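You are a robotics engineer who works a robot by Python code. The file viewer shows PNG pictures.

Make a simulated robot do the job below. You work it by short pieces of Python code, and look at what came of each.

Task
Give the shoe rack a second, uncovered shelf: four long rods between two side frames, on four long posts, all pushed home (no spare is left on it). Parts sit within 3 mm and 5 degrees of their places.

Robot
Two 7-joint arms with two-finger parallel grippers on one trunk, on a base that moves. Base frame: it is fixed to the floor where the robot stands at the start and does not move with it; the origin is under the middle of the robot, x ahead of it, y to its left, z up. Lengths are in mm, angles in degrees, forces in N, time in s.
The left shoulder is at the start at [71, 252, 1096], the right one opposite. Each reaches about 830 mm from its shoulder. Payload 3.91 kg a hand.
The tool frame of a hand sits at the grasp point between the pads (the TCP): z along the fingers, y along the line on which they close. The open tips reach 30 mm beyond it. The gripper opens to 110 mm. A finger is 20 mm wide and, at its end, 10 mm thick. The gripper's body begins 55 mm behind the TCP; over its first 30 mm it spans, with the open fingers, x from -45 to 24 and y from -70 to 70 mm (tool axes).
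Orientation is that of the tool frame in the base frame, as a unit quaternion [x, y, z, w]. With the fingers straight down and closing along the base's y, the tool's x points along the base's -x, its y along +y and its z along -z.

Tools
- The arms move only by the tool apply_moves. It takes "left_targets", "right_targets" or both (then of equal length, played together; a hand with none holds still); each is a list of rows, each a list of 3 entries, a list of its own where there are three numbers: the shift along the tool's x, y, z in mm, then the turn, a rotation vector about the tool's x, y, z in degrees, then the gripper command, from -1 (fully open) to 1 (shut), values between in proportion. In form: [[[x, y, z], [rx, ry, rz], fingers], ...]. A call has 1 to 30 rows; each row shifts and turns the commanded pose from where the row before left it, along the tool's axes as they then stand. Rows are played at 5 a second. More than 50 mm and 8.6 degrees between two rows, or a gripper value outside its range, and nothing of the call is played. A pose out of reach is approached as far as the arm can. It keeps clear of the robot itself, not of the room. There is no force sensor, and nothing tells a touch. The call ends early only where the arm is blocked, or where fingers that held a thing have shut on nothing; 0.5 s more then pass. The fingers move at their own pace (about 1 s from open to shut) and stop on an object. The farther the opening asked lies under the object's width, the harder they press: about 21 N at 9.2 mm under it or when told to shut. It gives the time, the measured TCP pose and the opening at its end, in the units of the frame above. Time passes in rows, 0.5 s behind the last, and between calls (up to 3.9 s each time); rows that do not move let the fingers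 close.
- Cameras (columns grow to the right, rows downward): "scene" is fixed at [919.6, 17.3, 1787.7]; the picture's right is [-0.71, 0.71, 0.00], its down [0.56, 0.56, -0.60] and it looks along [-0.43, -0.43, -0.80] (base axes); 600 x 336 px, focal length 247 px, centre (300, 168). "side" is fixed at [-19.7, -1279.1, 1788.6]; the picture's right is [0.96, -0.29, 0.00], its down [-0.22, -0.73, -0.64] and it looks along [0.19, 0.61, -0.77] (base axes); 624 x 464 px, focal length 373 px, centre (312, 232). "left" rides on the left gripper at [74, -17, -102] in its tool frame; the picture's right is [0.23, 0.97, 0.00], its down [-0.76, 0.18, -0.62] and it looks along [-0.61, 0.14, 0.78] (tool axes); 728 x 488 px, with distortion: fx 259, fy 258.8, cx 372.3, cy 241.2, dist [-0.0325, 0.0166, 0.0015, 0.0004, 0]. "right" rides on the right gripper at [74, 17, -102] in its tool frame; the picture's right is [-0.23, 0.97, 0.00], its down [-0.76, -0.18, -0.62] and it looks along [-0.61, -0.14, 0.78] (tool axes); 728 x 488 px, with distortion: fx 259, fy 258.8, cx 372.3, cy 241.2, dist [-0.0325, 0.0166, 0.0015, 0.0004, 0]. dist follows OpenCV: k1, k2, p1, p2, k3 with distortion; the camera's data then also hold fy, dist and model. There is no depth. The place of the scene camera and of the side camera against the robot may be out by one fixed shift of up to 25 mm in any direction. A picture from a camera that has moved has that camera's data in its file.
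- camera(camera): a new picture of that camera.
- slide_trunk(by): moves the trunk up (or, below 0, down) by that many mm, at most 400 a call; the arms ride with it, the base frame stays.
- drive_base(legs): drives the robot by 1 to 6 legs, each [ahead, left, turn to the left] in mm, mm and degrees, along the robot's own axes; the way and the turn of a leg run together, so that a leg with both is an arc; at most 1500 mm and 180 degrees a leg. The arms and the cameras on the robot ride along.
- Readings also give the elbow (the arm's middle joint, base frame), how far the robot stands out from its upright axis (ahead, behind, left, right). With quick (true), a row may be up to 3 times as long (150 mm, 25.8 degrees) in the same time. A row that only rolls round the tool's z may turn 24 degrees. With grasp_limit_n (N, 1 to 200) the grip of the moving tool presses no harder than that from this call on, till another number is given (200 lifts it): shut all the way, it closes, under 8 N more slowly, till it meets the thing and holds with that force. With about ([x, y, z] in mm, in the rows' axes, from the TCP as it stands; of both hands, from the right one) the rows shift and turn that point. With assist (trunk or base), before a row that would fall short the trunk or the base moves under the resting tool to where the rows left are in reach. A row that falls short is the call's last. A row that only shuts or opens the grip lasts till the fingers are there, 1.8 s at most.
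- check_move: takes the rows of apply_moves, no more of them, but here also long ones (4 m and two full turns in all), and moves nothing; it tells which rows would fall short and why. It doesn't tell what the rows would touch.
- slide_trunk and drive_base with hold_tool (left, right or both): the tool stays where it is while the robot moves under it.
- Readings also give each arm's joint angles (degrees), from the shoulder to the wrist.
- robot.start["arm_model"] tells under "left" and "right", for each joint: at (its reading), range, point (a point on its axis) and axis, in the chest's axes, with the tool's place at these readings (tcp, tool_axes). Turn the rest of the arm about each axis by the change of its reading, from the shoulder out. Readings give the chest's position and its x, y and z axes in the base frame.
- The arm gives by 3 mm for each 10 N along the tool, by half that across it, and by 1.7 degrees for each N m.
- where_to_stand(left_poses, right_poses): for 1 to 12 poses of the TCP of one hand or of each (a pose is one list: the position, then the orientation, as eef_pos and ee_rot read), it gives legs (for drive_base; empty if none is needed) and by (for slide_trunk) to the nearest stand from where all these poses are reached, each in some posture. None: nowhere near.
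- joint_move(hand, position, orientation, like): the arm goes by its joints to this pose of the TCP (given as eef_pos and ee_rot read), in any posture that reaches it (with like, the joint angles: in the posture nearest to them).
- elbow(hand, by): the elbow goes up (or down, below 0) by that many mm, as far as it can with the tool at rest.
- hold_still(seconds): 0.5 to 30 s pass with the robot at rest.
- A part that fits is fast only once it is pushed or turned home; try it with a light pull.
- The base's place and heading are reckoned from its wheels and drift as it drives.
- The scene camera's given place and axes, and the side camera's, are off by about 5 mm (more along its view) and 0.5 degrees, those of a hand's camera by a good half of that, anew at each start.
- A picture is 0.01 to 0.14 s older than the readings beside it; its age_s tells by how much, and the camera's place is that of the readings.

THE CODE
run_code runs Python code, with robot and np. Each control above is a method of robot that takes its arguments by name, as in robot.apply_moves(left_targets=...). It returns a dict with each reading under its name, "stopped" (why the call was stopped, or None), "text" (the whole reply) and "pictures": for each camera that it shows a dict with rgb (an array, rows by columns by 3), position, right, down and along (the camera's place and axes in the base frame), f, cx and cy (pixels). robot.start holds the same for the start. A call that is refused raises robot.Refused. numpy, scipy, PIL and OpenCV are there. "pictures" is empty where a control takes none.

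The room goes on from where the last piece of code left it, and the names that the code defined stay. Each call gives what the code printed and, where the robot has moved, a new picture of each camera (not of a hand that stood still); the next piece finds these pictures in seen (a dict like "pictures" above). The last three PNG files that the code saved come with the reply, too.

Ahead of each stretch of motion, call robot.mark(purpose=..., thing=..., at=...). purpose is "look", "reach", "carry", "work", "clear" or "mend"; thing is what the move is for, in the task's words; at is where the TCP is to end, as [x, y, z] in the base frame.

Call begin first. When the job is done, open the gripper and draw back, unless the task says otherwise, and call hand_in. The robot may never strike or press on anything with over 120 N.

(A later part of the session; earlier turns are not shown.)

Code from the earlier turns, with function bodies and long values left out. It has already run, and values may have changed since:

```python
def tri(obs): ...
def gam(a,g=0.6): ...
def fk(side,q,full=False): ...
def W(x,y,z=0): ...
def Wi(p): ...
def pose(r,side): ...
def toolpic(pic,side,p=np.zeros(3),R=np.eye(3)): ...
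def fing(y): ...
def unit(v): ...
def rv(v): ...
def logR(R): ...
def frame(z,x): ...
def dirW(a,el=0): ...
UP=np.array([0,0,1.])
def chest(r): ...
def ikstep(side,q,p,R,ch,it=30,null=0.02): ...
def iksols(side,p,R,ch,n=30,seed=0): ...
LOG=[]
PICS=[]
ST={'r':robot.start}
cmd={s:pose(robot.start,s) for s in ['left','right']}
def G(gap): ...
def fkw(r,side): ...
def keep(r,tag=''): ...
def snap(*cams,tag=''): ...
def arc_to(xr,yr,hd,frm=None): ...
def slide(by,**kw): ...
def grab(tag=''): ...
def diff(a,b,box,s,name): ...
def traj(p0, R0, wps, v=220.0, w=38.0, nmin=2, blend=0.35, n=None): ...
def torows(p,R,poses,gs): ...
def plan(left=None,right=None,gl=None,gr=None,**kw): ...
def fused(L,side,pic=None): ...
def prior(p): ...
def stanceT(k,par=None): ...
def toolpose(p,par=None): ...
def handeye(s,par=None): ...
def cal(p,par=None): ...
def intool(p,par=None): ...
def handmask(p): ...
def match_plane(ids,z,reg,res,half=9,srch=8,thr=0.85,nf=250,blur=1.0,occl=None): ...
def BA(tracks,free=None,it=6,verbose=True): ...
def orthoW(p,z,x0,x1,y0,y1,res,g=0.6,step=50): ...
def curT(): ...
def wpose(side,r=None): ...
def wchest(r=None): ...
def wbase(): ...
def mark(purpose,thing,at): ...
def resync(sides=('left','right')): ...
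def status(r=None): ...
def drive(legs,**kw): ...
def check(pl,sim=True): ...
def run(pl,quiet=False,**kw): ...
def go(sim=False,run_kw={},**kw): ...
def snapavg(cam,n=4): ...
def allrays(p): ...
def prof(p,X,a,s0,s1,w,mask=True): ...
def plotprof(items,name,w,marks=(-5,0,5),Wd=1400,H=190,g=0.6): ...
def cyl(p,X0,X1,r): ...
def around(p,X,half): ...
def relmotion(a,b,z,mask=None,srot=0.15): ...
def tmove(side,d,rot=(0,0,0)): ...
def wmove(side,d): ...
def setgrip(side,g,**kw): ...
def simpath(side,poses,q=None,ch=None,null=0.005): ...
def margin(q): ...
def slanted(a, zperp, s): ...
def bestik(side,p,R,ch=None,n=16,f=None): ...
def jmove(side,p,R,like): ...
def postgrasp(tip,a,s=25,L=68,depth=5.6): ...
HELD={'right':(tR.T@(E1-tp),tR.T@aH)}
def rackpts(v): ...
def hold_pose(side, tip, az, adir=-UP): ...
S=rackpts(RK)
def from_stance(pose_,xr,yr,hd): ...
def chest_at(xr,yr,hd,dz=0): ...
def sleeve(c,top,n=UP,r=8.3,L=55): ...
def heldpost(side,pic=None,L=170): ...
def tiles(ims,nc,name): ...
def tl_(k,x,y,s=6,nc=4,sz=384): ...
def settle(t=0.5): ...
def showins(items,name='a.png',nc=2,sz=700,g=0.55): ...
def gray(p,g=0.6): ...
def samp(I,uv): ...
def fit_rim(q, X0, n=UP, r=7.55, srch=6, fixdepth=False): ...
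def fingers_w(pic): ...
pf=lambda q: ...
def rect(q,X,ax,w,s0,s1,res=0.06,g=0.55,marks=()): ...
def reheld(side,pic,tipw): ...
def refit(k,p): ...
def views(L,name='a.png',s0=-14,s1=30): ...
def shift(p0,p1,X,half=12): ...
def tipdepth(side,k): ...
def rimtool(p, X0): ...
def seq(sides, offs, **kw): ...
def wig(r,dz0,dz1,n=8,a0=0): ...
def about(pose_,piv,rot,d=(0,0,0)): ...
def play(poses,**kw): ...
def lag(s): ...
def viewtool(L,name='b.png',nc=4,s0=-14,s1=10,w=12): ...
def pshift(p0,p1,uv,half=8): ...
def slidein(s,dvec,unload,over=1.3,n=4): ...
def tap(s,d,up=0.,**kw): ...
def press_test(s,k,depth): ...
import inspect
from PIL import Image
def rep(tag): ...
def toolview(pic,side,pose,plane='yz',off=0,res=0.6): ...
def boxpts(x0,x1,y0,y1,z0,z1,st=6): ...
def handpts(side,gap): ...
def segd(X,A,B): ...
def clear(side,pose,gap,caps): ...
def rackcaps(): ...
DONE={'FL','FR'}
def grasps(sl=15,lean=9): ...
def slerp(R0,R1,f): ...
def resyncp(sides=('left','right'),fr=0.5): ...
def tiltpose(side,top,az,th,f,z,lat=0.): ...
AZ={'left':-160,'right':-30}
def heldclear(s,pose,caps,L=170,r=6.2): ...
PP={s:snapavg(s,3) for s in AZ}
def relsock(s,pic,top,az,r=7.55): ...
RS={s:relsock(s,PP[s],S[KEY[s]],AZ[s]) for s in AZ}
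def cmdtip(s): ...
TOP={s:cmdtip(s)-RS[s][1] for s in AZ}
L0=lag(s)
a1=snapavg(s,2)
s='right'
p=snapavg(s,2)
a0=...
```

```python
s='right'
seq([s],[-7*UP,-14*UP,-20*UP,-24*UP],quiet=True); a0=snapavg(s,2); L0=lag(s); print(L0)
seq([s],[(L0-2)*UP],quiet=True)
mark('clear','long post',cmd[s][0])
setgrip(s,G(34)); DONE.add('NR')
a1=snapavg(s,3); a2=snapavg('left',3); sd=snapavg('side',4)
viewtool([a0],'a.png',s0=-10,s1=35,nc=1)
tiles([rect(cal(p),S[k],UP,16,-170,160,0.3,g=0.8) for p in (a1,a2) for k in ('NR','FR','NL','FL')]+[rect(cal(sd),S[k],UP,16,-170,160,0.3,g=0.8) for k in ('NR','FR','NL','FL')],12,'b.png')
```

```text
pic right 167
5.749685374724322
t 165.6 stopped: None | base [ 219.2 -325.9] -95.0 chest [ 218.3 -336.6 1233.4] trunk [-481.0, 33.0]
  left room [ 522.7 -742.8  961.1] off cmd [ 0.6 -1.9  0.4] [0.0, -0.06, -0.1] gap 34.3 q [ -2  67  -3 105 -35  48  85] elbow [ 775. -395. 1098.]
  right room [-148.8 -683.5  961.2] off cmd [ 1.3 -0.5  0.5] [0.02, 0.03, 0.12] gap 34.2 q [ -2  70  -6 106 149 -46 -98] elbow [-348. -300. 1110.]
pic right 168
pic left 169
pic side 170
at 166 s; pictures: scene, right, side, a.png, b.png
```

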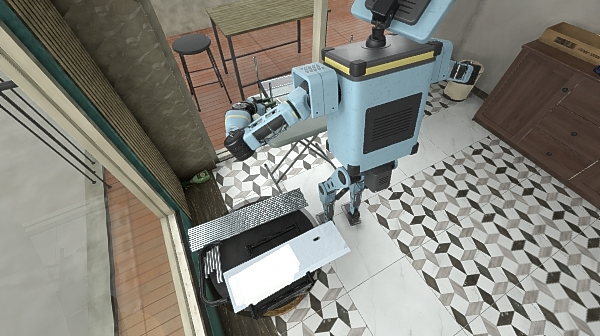

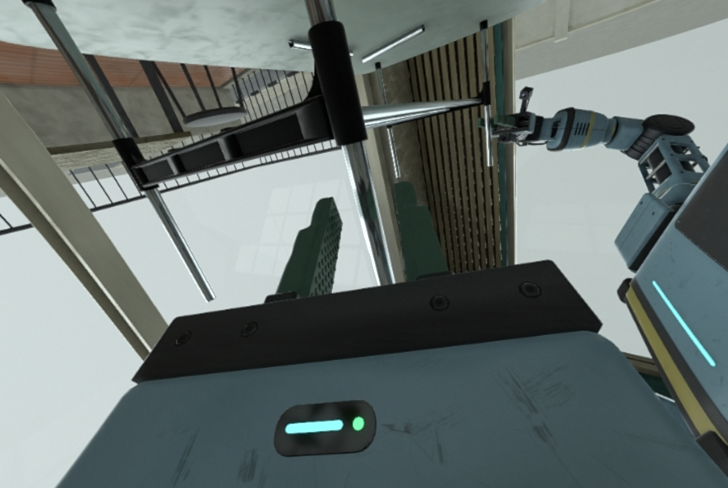

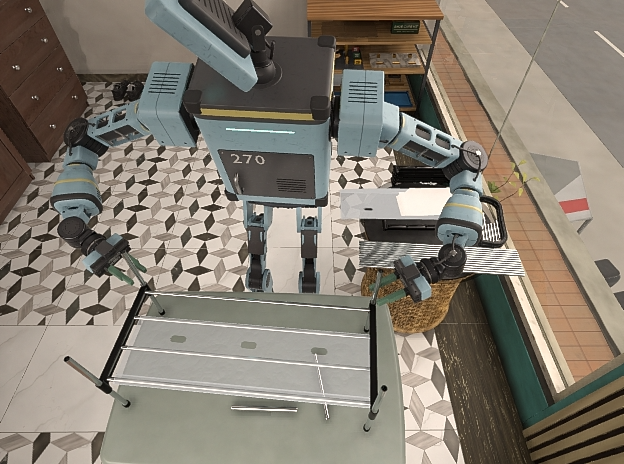

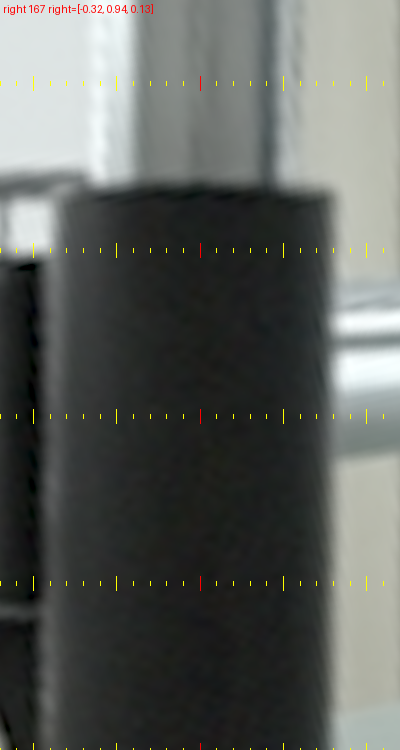

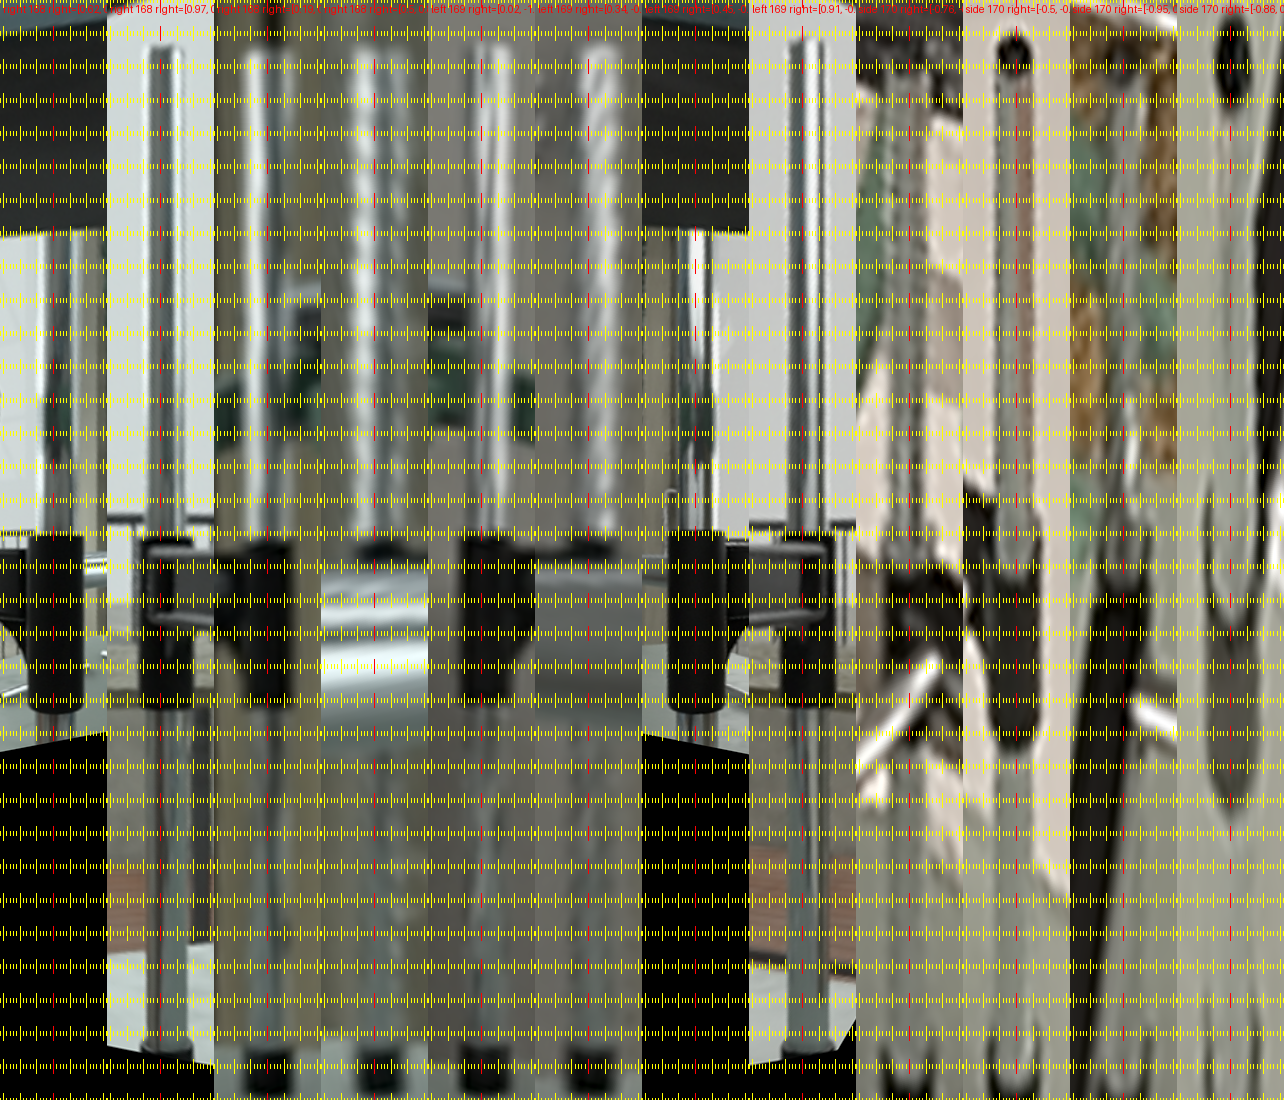

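```python
tiles([Image.fromarray(gam(PICS[i]['rgb'],0.6)) for i in (6,10,21,33)],2,'a.png')
tiles([Image.fromarray(gam(PICS[i]['rgb'],0.6)) for i in (12,15,22,32)],2,'b.png')
```

```text
at 166 s; pictures: a.png, b.png
```

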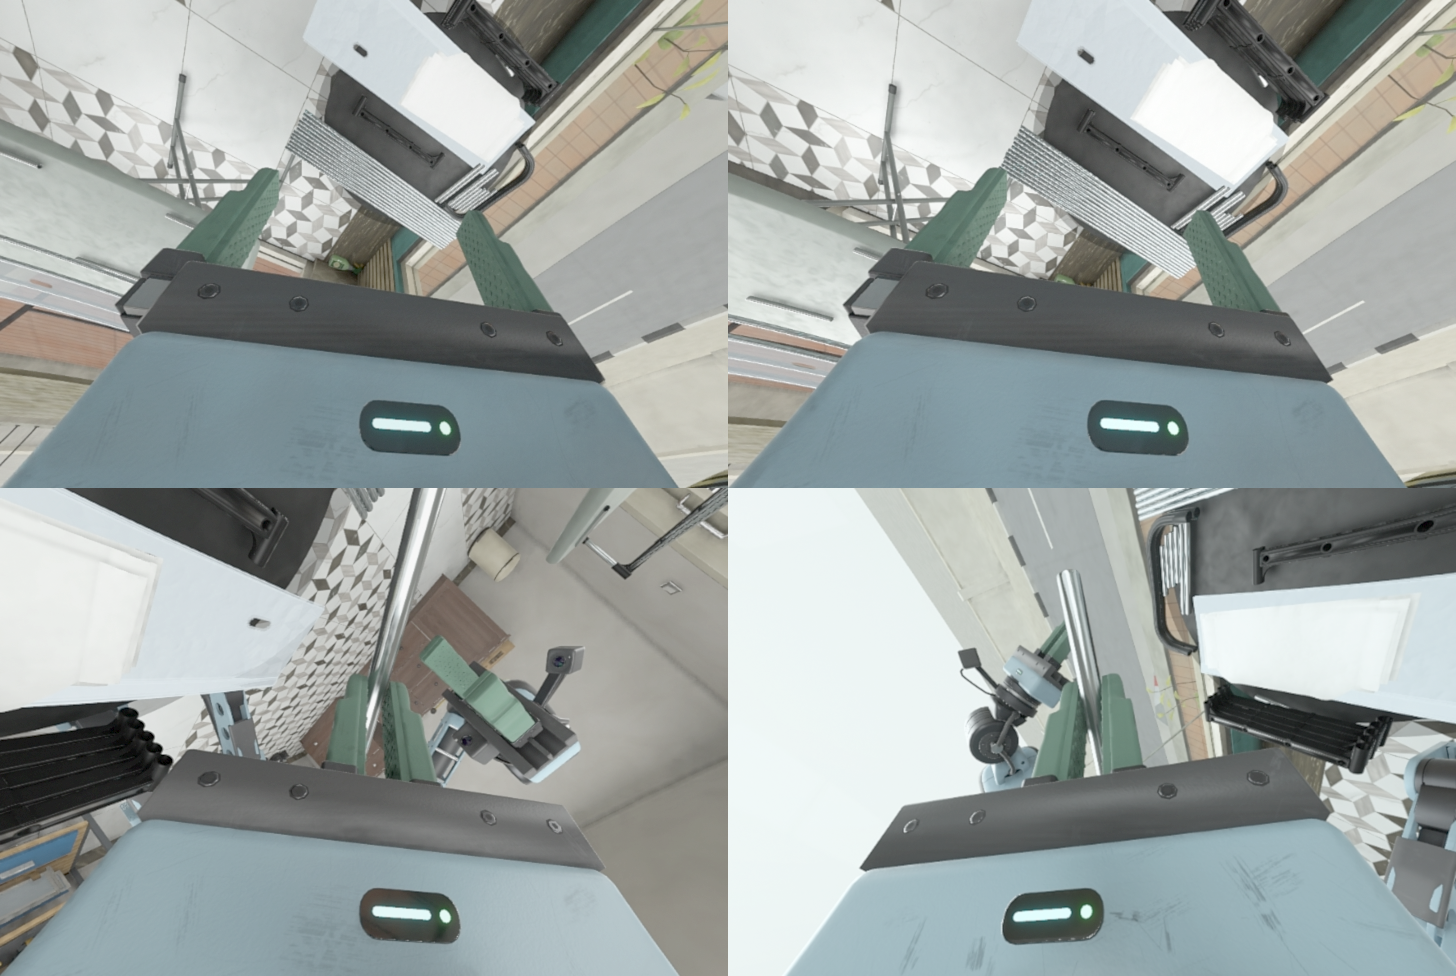

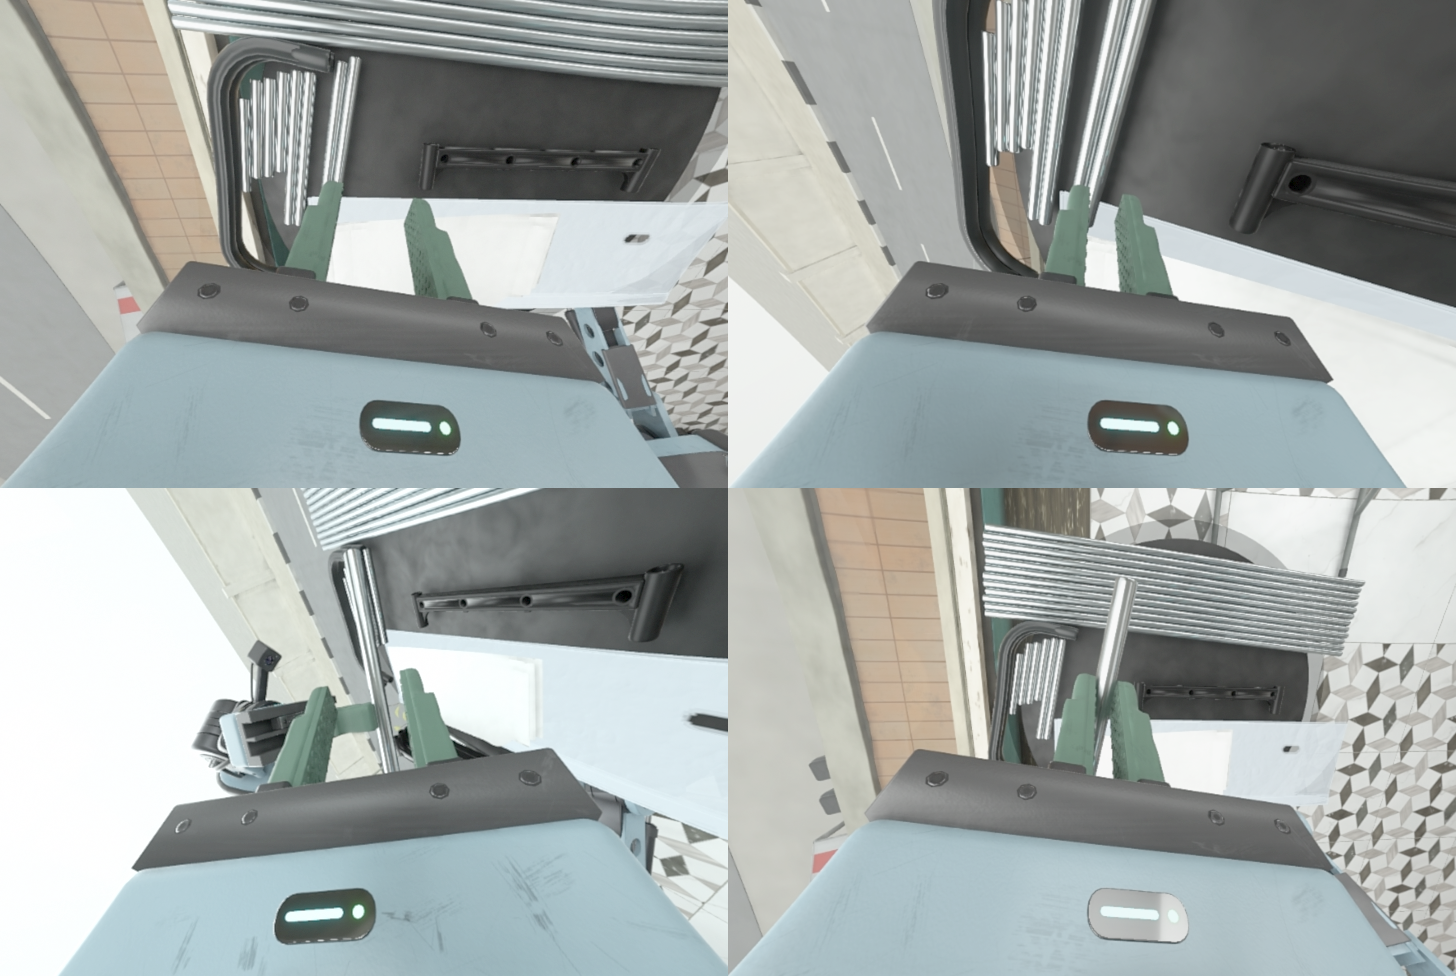

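```python
def big(i,box,s,g=0.45): 
    im=Image.fromarray(gam(PICS[i]['rgb'],g)).crop(box); return im.resize((int(im.width*s),int(im.height*s)),Image.BICUBIC)
tiles([big(15,(490,120,690,250),3.8),big(22,(500,55,700,185),3.8),big(21,(130,0,330,130),3.8),big(21,(0,200,200,330),3.8),big(10,(420,0,620,130),3.8),big(33,(470,170,670,300),3.8)],2,'a.png')
tiles([big(169,(370,20,650,200),2.8),big(168,(100,20,380,200),2.8),big(136,(230,0,440,135),3.7),big(157,(370,20,650,200),2.8)],2,'b.png')
```

```text
at 166 s; pictures: a.png, b.png
```

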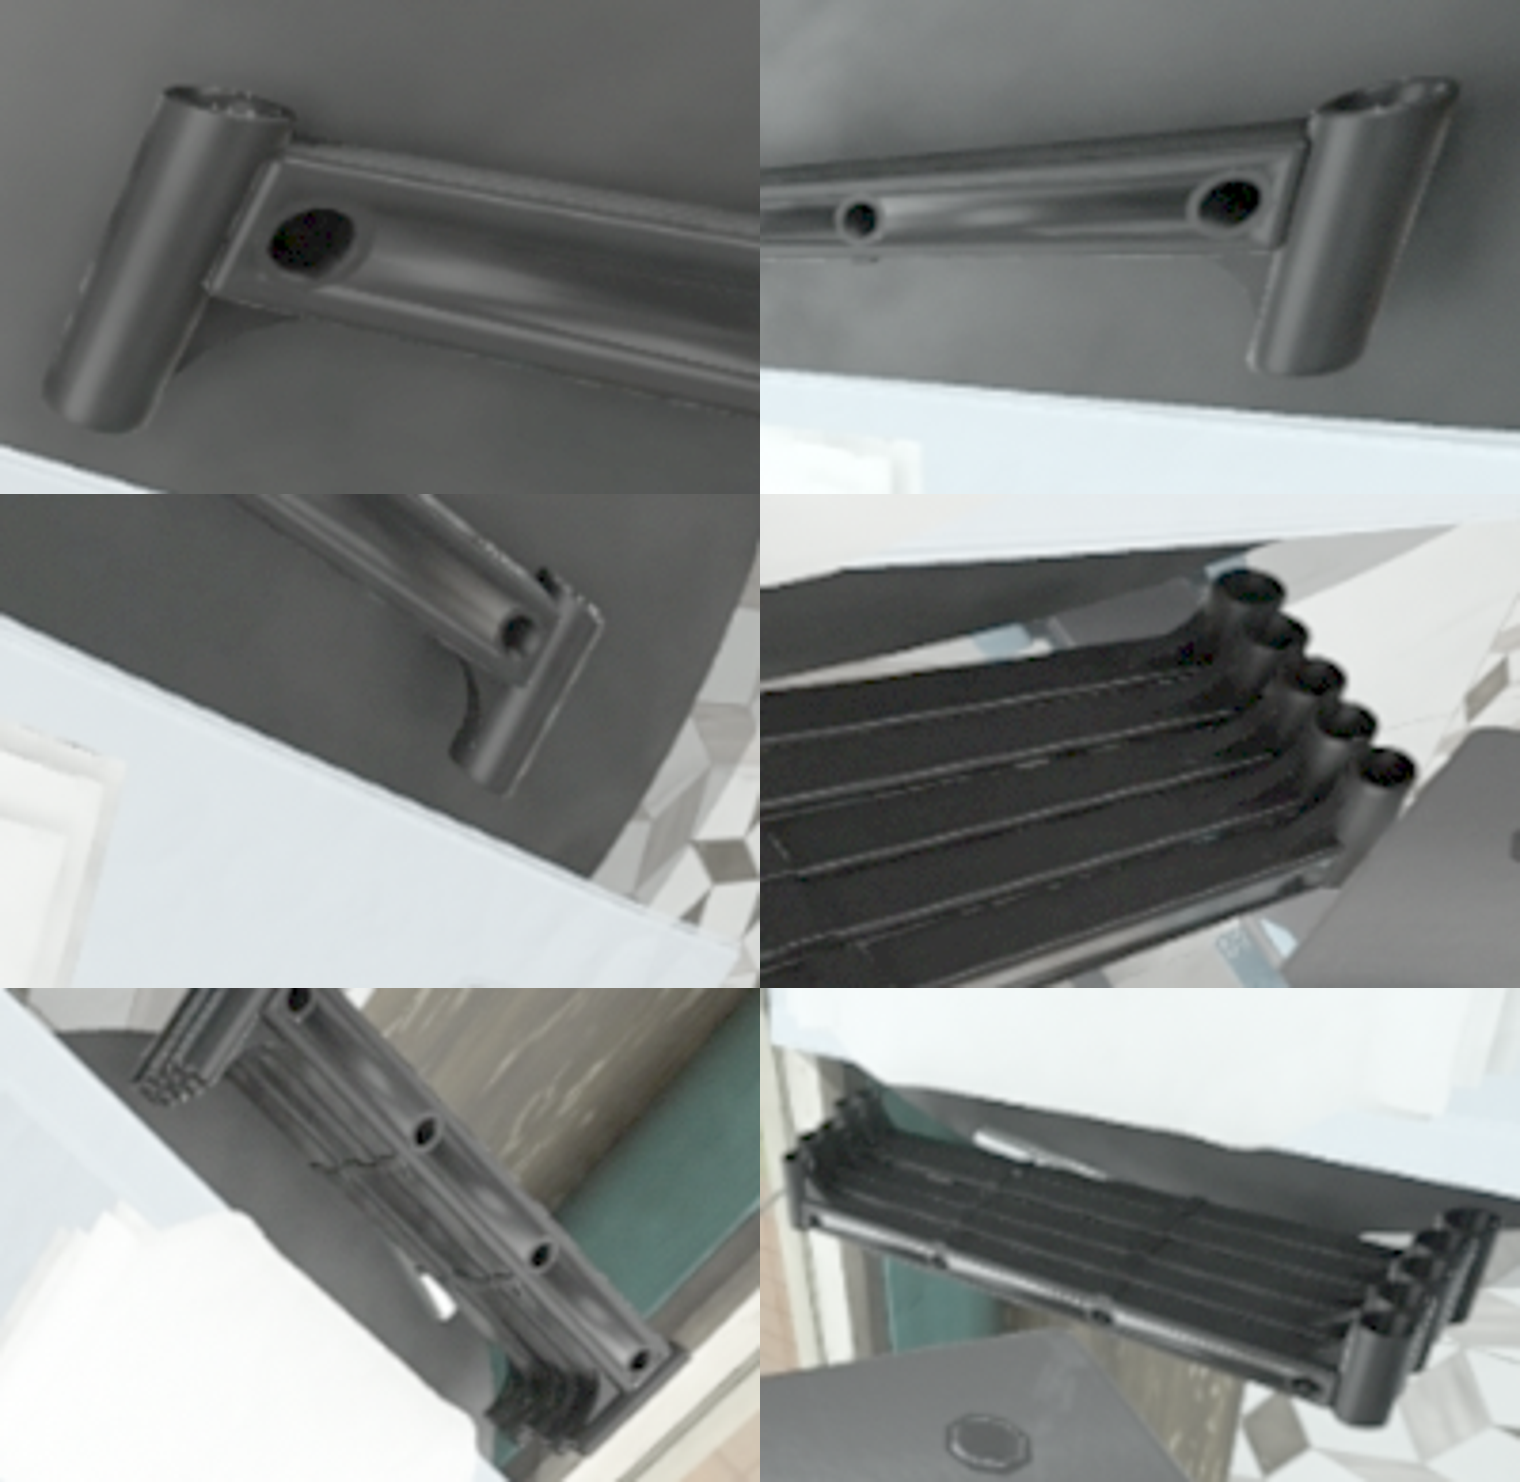

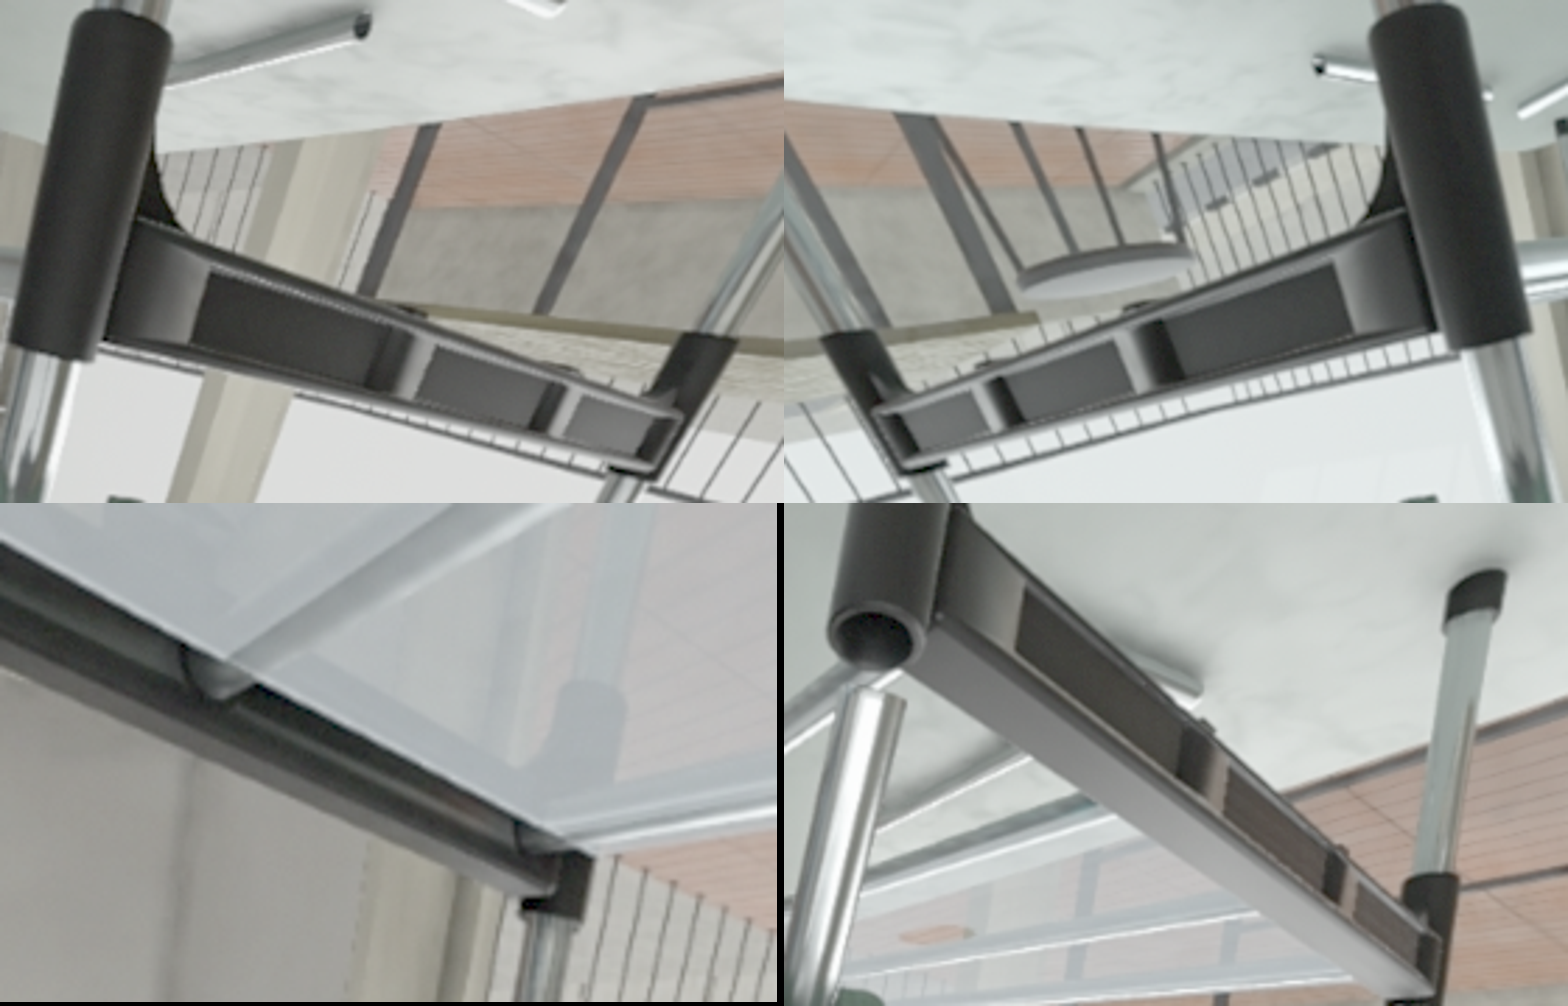

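```python
print([(p['id'],p['cam']) for p in PICS[:60] if p['cam'] in('scene','side')])
print({k:v for k,v in ST['r'].items() if k not in ('pictures','text')})
ids=[p['id'] for p in PICS[:60] if p['cam']=='side']; idc=[p['id'] for p in PICS[:60] if p['cam']=='scene']
tiles([Image.fromarray(PICS[i]['rgb']) for i in ids[:6]],3,'a.png'); tiles([Image.fromarray(PICS[i]['rgb']) for i in idc[:6]],3,'b.png')
print(PICS[ids[1]].keys())
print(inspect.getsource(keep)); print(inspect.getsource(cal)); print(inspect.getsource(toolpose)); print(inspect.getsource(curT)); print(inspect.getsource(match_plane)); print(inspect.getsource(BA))
```

```text
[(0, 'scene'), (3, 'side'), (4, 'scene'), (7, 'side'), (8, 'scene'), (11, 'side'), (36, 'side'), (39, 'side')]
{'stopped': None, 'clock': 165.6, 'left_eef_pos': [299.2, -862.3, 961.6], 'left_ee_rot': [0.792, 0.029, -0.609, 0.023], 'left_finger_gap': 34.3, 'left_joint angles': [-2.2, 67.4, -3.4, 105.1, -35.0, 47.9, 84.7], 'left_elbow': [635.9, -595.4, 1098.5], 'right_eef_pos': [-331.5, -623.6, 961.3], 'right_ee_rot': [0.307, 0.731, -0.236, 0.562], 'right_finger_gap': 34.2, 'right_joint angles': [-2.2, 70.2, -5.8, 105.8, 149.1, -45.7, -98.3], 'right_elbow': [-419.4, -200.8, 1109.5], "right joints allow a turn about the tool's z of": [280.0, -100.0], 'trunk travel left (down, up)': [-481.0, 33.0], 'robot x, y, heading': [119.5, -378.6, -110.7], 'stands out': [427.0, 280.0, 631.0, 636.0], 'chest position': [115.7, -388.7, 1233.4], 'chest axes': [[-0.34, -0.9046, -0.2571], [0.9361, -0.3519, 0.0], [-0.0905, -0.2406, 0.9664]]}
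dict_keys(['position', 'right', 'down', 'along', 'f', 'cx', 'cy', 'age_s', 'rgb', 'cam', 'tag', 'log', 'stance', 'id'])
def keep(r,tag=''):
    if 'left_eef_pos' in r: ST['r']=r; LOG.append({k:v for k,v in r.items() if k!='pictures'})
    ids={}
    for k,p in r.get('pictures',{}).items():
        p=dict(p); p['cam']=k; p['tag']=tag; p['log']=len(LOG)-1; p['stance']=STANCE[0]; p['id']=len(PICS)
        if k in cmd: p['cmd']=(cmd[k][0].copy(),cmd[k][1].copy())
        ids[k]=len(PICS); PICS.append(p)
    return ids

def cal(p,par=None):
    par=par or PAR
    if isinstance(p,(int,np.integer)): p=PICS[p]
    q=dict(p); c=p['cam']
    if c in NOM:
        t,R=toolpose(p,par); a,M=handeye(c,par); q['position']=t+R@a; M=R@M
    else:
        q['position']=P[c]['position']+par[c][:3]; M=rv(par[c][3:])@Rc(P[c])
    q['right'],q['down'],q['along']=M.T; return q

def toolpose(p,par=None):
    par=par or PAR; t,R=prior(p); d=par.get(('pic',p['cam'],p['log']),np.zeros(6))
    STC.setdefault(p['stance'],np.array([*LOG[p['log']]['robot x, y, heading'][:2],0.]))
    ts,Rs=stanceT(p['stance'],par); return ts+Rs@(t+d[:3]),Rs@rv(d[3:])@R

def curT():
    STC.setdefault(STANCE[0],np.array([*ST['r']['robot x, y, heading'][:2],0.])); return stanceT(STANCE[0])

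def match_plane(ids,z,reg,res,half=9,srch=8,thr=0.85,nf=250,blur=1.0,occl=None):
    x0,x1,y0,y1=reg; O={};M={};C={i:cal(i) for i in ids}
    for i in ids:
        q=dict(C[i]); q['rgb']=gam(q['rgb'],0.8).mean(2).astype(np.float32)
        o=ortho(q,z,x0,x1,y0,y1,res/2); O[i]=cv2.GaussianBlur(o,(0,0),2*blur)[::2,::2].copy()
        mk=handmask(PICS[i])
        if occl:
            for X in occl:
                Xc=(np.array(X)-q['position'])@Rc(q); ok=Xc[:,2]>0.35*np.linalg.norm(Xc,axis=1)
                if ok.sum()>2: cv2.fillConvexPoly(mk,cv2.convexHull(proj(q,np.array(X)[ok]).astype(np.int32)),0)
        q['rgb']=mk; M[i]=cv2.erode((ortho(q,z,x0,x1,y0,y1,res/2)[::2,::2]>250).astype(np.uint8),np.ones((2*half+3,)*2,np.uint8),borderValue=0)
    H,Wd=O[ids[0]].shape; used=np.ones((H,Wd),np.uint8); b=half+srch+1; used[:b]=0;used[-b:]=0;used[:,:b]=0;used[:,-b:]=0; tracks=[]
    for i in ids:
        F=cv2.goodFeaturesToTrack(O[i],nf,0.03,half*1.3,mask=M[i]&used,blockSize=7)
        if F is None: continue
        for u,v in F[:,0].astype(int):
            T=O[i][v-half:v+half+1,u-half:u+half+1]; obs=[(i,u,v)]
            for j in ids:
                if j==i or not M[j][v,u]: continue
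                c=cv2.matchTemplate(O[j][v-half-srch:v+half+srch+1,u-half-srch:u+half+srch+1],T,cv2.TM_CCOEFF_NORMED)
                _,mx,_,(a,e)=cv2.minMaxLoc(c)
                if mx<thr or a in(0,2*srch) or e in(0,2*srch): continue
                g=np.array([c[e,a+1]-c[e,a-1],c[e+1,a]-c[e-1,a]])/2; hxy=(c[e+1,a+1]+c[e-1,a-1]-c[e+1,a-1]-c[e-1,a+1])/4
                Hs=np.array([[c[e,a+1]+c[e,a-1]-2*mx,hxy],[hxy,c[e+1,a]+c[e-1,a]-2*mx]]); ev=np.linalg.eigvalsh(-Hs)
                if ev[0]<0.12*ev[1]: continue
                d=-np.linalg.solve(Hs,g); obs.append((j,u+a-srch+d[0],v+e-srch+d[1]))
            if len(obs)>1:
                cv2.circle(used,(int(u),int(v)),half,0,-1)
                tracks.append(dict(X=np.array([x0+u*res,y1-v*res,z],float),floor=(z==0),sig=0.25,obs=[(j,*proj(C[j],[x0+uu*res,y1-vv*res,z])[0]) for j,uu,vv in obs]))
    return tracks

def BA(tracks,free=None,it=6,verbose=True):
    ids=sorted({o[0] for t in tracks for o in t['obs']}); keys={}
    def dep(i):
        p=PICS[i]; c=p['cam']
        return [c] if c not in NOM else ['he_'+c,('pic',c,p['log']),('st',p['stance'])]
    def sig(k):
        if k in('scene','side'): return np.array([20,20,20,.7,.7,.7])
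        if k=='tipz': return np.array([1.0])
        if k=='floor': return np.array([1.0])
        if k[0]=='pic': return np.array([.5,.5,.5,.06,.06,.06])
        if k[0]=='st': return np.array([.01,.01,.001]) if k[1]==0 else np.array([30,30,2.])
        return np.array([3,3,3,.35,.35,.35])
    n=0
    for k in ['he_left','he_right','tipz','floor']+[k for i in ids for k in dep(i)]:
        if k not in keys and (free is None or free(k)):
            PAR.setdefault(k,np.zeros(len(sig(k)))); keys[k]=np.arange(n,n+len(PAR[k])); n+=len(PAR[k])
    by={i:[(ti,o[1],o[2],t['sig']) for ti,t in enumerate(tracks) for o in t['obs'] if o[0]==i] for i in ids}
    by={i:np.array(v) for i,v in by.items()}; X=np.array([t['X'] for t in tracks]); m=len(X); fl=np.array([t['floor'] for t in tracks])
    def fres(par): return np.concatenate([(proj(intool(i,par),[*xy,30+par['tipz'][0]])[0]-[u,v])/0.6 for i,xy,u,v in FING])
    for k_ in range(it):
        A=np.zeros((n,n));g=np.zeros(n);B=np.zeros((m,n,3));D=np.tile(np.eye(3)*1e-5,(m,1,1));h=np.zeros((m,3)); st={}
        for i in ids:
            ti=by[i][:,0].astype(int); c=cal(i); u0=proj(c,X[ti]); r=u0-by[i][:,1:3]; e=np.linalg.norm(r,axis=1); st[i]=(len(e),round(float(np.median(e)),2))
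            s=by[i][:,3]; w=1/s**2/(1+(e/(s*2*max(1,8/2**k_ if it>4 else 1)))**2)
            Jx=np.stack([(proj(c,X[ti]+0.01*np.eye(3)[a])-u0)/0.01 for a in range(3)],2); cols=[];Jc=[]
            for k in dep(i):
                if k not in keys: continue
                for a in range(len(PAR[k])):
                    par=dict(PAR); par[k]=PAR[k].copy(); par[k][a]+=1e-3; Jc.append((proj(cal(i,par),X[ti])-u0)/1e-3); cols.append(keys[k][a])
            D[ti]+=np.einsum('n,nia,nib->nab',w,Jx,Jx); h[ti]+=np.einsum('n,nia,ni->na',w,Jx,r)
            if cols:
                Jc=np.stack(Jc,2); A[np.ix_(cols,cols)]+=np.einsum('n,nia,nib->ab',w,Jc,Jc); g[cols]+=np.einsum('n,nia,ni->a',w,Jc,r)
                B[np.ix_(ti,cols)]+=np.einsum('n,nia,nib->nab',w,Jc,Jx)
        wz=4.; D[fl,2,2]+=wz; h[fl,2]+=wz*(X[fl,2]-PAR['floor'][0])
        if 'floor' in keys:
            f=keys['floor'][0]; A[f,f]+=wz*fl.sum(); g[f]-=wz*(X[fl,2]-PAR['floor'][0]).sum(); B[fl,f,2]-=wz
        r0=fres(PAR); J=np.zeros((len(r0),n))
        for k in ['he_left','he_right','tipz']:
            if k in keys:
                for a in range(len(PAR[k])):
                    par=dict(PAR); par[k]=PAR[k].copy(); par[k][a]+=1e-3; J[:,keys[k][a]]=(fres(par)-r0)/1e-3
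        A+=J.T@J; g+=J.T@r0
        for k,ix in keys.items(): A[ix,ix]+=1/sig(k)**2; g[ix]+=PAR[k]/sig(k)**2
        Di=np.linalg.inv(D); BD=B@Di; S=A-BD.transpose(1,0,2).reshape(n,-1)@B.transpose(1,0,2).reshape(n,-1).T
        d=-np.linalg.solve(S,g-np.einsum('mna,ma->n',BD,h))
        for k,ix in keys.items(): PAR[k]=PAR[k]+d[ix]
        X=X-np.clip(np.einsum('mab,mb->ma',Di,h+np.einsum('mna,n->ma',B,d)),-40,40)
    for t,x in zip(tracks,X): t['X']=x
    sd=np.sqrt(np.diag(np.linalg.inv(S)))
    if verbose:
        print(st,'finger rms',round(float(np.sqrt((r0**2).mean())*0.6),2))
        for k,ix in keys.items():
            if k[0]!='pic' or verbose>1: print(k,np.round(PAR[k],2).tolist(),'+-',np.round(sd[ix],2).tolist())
at 166 s; pictures: a.png, b.png
```

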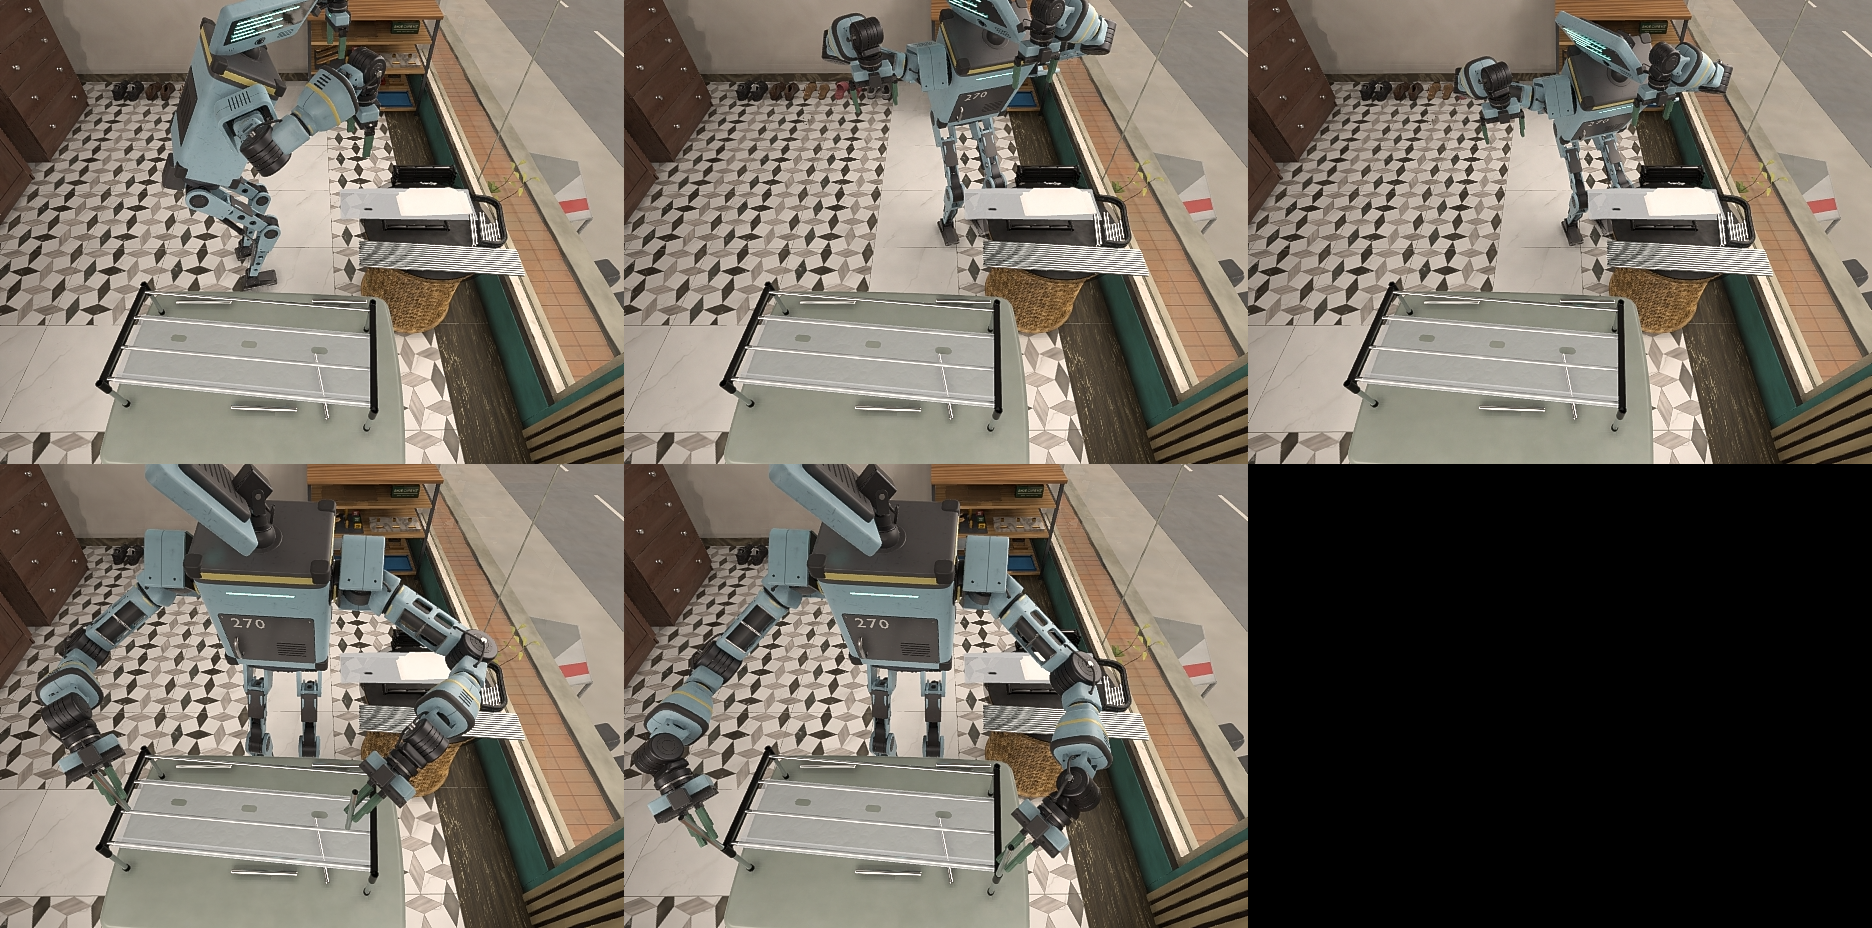

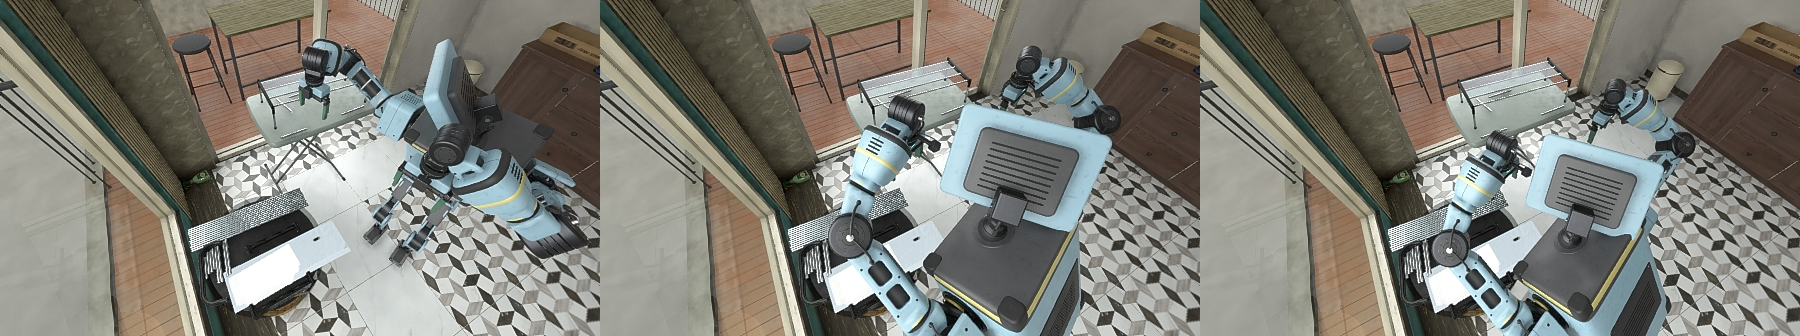

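```python
a=Image.fromarray(PICS[8]['rgb']).crop((280,110,490,320)).resize((735,735),Image.BICUBIC)
b=Image.fromarray(PICS[11]['rgb']).crop((285,0,432,147)).resize((735,735),Image.BICUBIC)
tiles([a,b],2,'a.png')
```

```text
at 166 s; pictures: a.png
```

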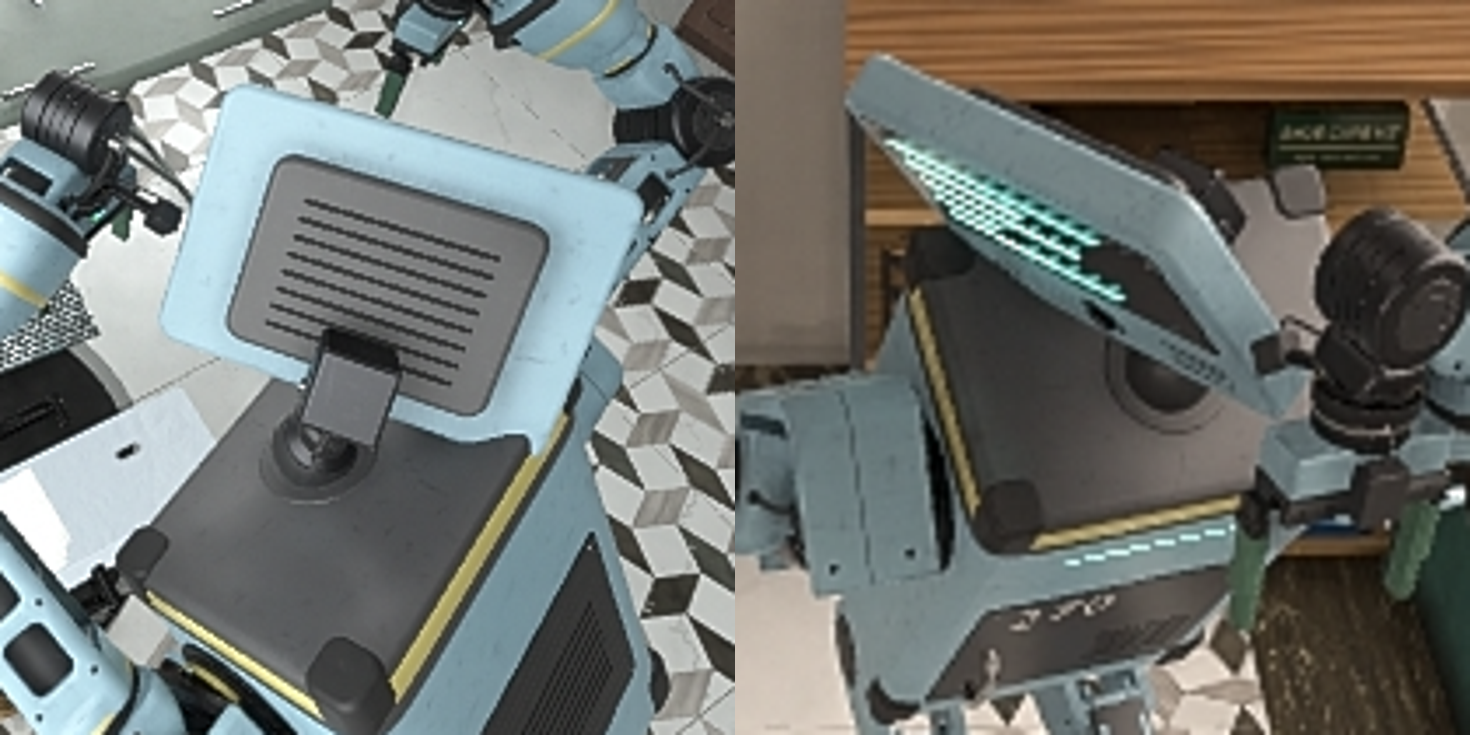

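```python
c8,c11=cal(8),cal(11); ts,Rs=stanceT(1); c,R=chest(LOG[PICS[11]['log']]); c=ts+Rs@c; R=Rs@R
for n,a,b in [('top left',(230,88),(1180,188)),('top right',(640,195),(875,55)),('bot left',(163,335),(1310,385)),('chest FR',(300,370),(1000,535)),('chest BL',(350,720),(1315,170)),('chest BR',(575,385),(915,235))]:
    X,e=tri([(c8,280+a[0]/3.5,110+a[1]/3.5),(c11,285+(b[0]-735)/5,b[1]/5)]); print(n,np.round(R.T@(X-c)),e)
pos,Rt,pts,axs=fk('right',ST['r']['right_joint angles'],True); print(np.round(pts),np.round(pos))
```

```text
top left [  38. -108.  417.] [5.0, 5.0]
top right [-180. -210.  252.] [2.8, 2.8]
bot left [ 99.  28. 257.] [4.0, 4.0]
chest FR [ 111. -130.   74.] [21.9, 21.9]
chest BL [-126.  170.  116.] [2.9, 2.9]
chest BR [-131. -157.  101.] [1.2, 1.2]
[[  20. -182.    0.]
 [  20. -252.    0.]
 [  19. -346.  -34.]
 [  45. -564. -117.]
 [ 147. -563. -131.]
 [ 347. -502. -139.]
 [ 372. -454. -147.]] [ 434. -336. -166.]
at 166 s; pictures: none, as the robot has not moved
```

```python
HO=[W(657,-207.3,598),W(736.7,-208.2,598),W(816.3,-209.1,598),W(896,-210,598)]
def rodgrasp(tip,a,phi=50,s=15,L=78,depth=3.3):
    side_=np.cross(a,UP)   # toward +y' for a = -x'
    zp=side_*np.sin(np.radians(phi))-UP*np.cos(np.radians(phi))
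    R=slanted(a,zp,s); sr=np.radians(s); c=np.array([-10+depth*np.sin(sr),0,30-depth*np.cos(sr)]); d=np.array([np.cos(sr),0,np.sin(sr)])
    tt=c+d*(6+L); return tip-R@tt,R,tt,d
def pitched(az,el,camup=True):
    z=dirW(az)*np.cos(np.radians(el))+UP*np.sin(np.radians(el)); return frame(z,UP if camup else -UP)
def attip(X,R): return (X-R@np.array([0,0,30.]),R)
def armpts(side,q,ch):
    pos,Rt,pts,axs=fk(side,q,True); Wd=ch[0]+pts@ch[1].T; sh,el,wr=Wd[1],Wd[3],Wd[5]; f=unit(el-wr)
    return [(sh,el,55),(el,wr+f*190,55),(wr+f*170,wr+f*140,82),(wr+f*80,wr,55)]
def capd(C1,C2):
    return min(segd(A+np.outer(np.linspace(0,1,12),B-A),A2,B2).min()-r-r2 for A,B,r in C1 for A2,B2,r2 in C2)
TAB=[(W(-170,-637,738),W(545,-637,738),15),(W(545,-637,738),W(565,-657,738),15),(W(565,-657,738),W(565,-1100,738),15)]
HS=dict(HELD)
p,R,tt,d=rodgrasp(W(520,-402,584.5),dirW(175.9)); HELD['right']=(tt,d); print(tt)
PS={'pick':('right',(p,R)),'far0':('right',tiltpose('right',HO[3],35,0,0,-14)),'far20':('right',tiltpose('right',HO[3],35,20,0,0)),'near0':('right',tiltpose('right',HO[0],35,0,0,-14)),'near20':('right',tiltpose('right',HO[0],35,20,0,0)),
    'guard':('left',attip(W(644,-180,608),pitched(-55,-30))),'stack':('left',attip(W(762,80,668),pitched(0,-28))),'F1':('right',attip(W(688,-208,591),pitched(0,-28))),'cap':('left',attip(W(688,-208,1212),pitched(0,28,False)))}
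HELD.update(HS)
for st in [(150,-90,0,-120),(150,-60,-10,-120),(150,-60,-10,-180),(100,-90,-5,-180),(220,-40,-15,-150)]:
    ch=chest_at(*st); print(st,np.round(Wi(ch[0])))
    for k,(s,(p,R)) in PS.items():
        So=[(x[0],x[1],x[2],capd(armpts(s,x[1],ch),TAB+rackcaps())) for x in iksols(s,p,R,ch,14)]
        So=[x for x in So if x[3]>20]
        print('   ',k,*([round(So[0][0]),np.round(So[0][1]),np.round(Wi(So[0][2])),round(So[0][3])] if So else ['none']))
```

```text
[72.   0.  48.6]
(150, -90, 0, -120) [223. -90. 994.]
    pick 12 [123.   0. 135.  79. -99. -96. -81.] [ 570. -364.  937.] 43
    far0 7 [ 89.  33. -74.  73. 157.   4. -95.] [ 478. -497.  807.] 86
    far20 8 [  75.   -8.    5.   68. -156.   61.  139.] [ 466. -297.  740.] 248
    near0 0 [  31.   33.  -28.  122. -164.   24. -170.] [ 237. -513.  695.] 61
    near20 4 [  58.   41.  -47.  125. -160.   54. -151.] [ 355. -545.  743.] 23
    guard 39 [  96.   24. -103.  105.   -4.  -35. -108.] [508. 268. 814.] 543
    stack 30 [  54.   25.  -39.  114.  -13.  -66. -131.] [352. 287. 693.] 648
    F1 28 [  30.    5.  -28.  112.  -33.  -51. -142.] [ 227. -356.  648.] 215
    cap 1 [ 169.   -8. -104.   98. -163.  101.  -73.] [ 483.   87. 1198.] 482
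(150, -60, -10, -120) [222. -73. 994.]
    pick 14 [120.  -5. 133.  65. -98. -99. -71.] [ 520. -372.  922.] 43
    far0 10 [ 93.  18. -77.  57. 154.  -6. -93.] [ 453. -448.  810.] 133
    far20 14 [ 124.    6. -133.   50.   11.    8.  103.] [ 520. -392.  949.] 234
    near0 3 [-60. 144.  43. 115. -49. -50. 131.] [ 437. -547.  929.] 113
    near20 12 [  67.   35.  -54.  117. -151.   51. -160.] [ 323. -519.  743.] 49
    guard 34 [  84.   31.  -91.  110.   -5.  -42. -115.] [526. 279. 779.] 543
    stack 23 [  47.   32.  -34.  121.  -17.  -71. -124.] [384. 317. 699.] 648
    F1 0 [  28.  -12.  -20.  107.  -21.  -41. -172.] [ 189. -244.  658.] 293
    cap 1 [ 169.   -2. -105.  101. -163.  108.  -76.] [ 523.   86. 1197.] 482
(150, -60, -10, -180) [226. -73. 943.]
    pick 13 [ 127.   -9.  131.   74. -100. -102.  -74.] [ 530. -355.  910.] 43
    far0 0 [103.  24. -88.  67. 164.   0. -91.] [ 466. -479.  804.] 101
    far20 18 [  88.   -0.  -27.   58. -137.   54.  154.] [ 472. -359.  742.] 208
    near0 6 [-53. 141.  44. 123. -42. -48. 126.] [ 433. -562.  911.] 102
    near20 16 [  74.   37.  -55.  123. -148.   57. -155.] [ 349. -533.  717.] 36
    guard 26 [  86.   33.  -86.  118.    3.  -48. -121.] [534. 284. 738.] 543
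    stack 7 [-59. 131.  64. 128.   4. -83. -69.] [557. 363. 894.] 648
    F1 16 [  36.    0.  -31.  115.  -23.  -56. -156.] [ 221. -314.  598.] 248
    cap 0 [ 170.   -1.  -99.   97. -164.  104.  -84.] [ 523.   96. 1153.] 482
(100, -90, -5, -180) [177. -97. 943.]
    pick 12 [ 126.   -6.  131.   70.  -97. -103.  -69.] [ 504. -366.  905.] 43
    far0 2 [  82.  -21.   28.   57. -145.   53.  106.] [ 421. -267.  725.] 241
    far20 12 [  93.  -10.   -1.   44. -152.   54.  140.] [ 463. -317.  771.] 239
    near0 5 [-53. 142.  47. 118. -38. -48. 127.] [ 429. -561.  911.] 102
    near20 16 [  77.   35.  -55.  116. -148.   56. -153.] [ 352. -537.  723.] 31
    guard 35 [ 100.   31.  -97.  109.    8.  -35. -115.] [495. 273. 793.] 543
    stack 0 [-66. 133.  76. 115.   6. -71. -81.] [472. 357. 869.] 648
    F1 16 [  40.   -4.  -27.  108.  -25.  -55. -156.] [ 220. -318.  602.] 235
    cap 0 [ 170.   -1. -104.   92. -164.   93.  -78.] [ 459.   95. 1152.] 482
(220, -40, -15, -150) [293. -60. 968.]
    pick 12 [ 125.  -11.  133.   79. -102.  -99.  -82.] [ 573. -352.  925.] 43
    far0 2 [ 98.  26. -87.  78. 162.   4. -95.] [ 476. -494.  805.] 88
    far20 16 [  78.    1.  -29.   73. -139.   57.  156.] [ 476. -361.  722.] 207
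    near0 17 [ 53.  47. -57. 127.   1. -22.  38.] [ 266. -547.  725.] 21
    near20 12 [  66.   38.  -55.  129. -152.   56. -158.] [ 338. -525.  721.] 43
    guard 20 [  66.   31.  -77.  124.  -10.  -56. -126.] [559. 283. 697.] 543
    stack 6 [ 44.  42. -43. 138. 158.  87.  68.] [480. 367. 701.] 648
    F1 0 [  21.   -6.  -27.  119.  -20.  -46. -172.] [ 194. -246.  631.] 294
    cap 0 [ 108.  -23.  -50.  106.  122.   92. -152.] [613. -41. 878.] 474
at 166 s; pictures: none, as the robot has not moved
```

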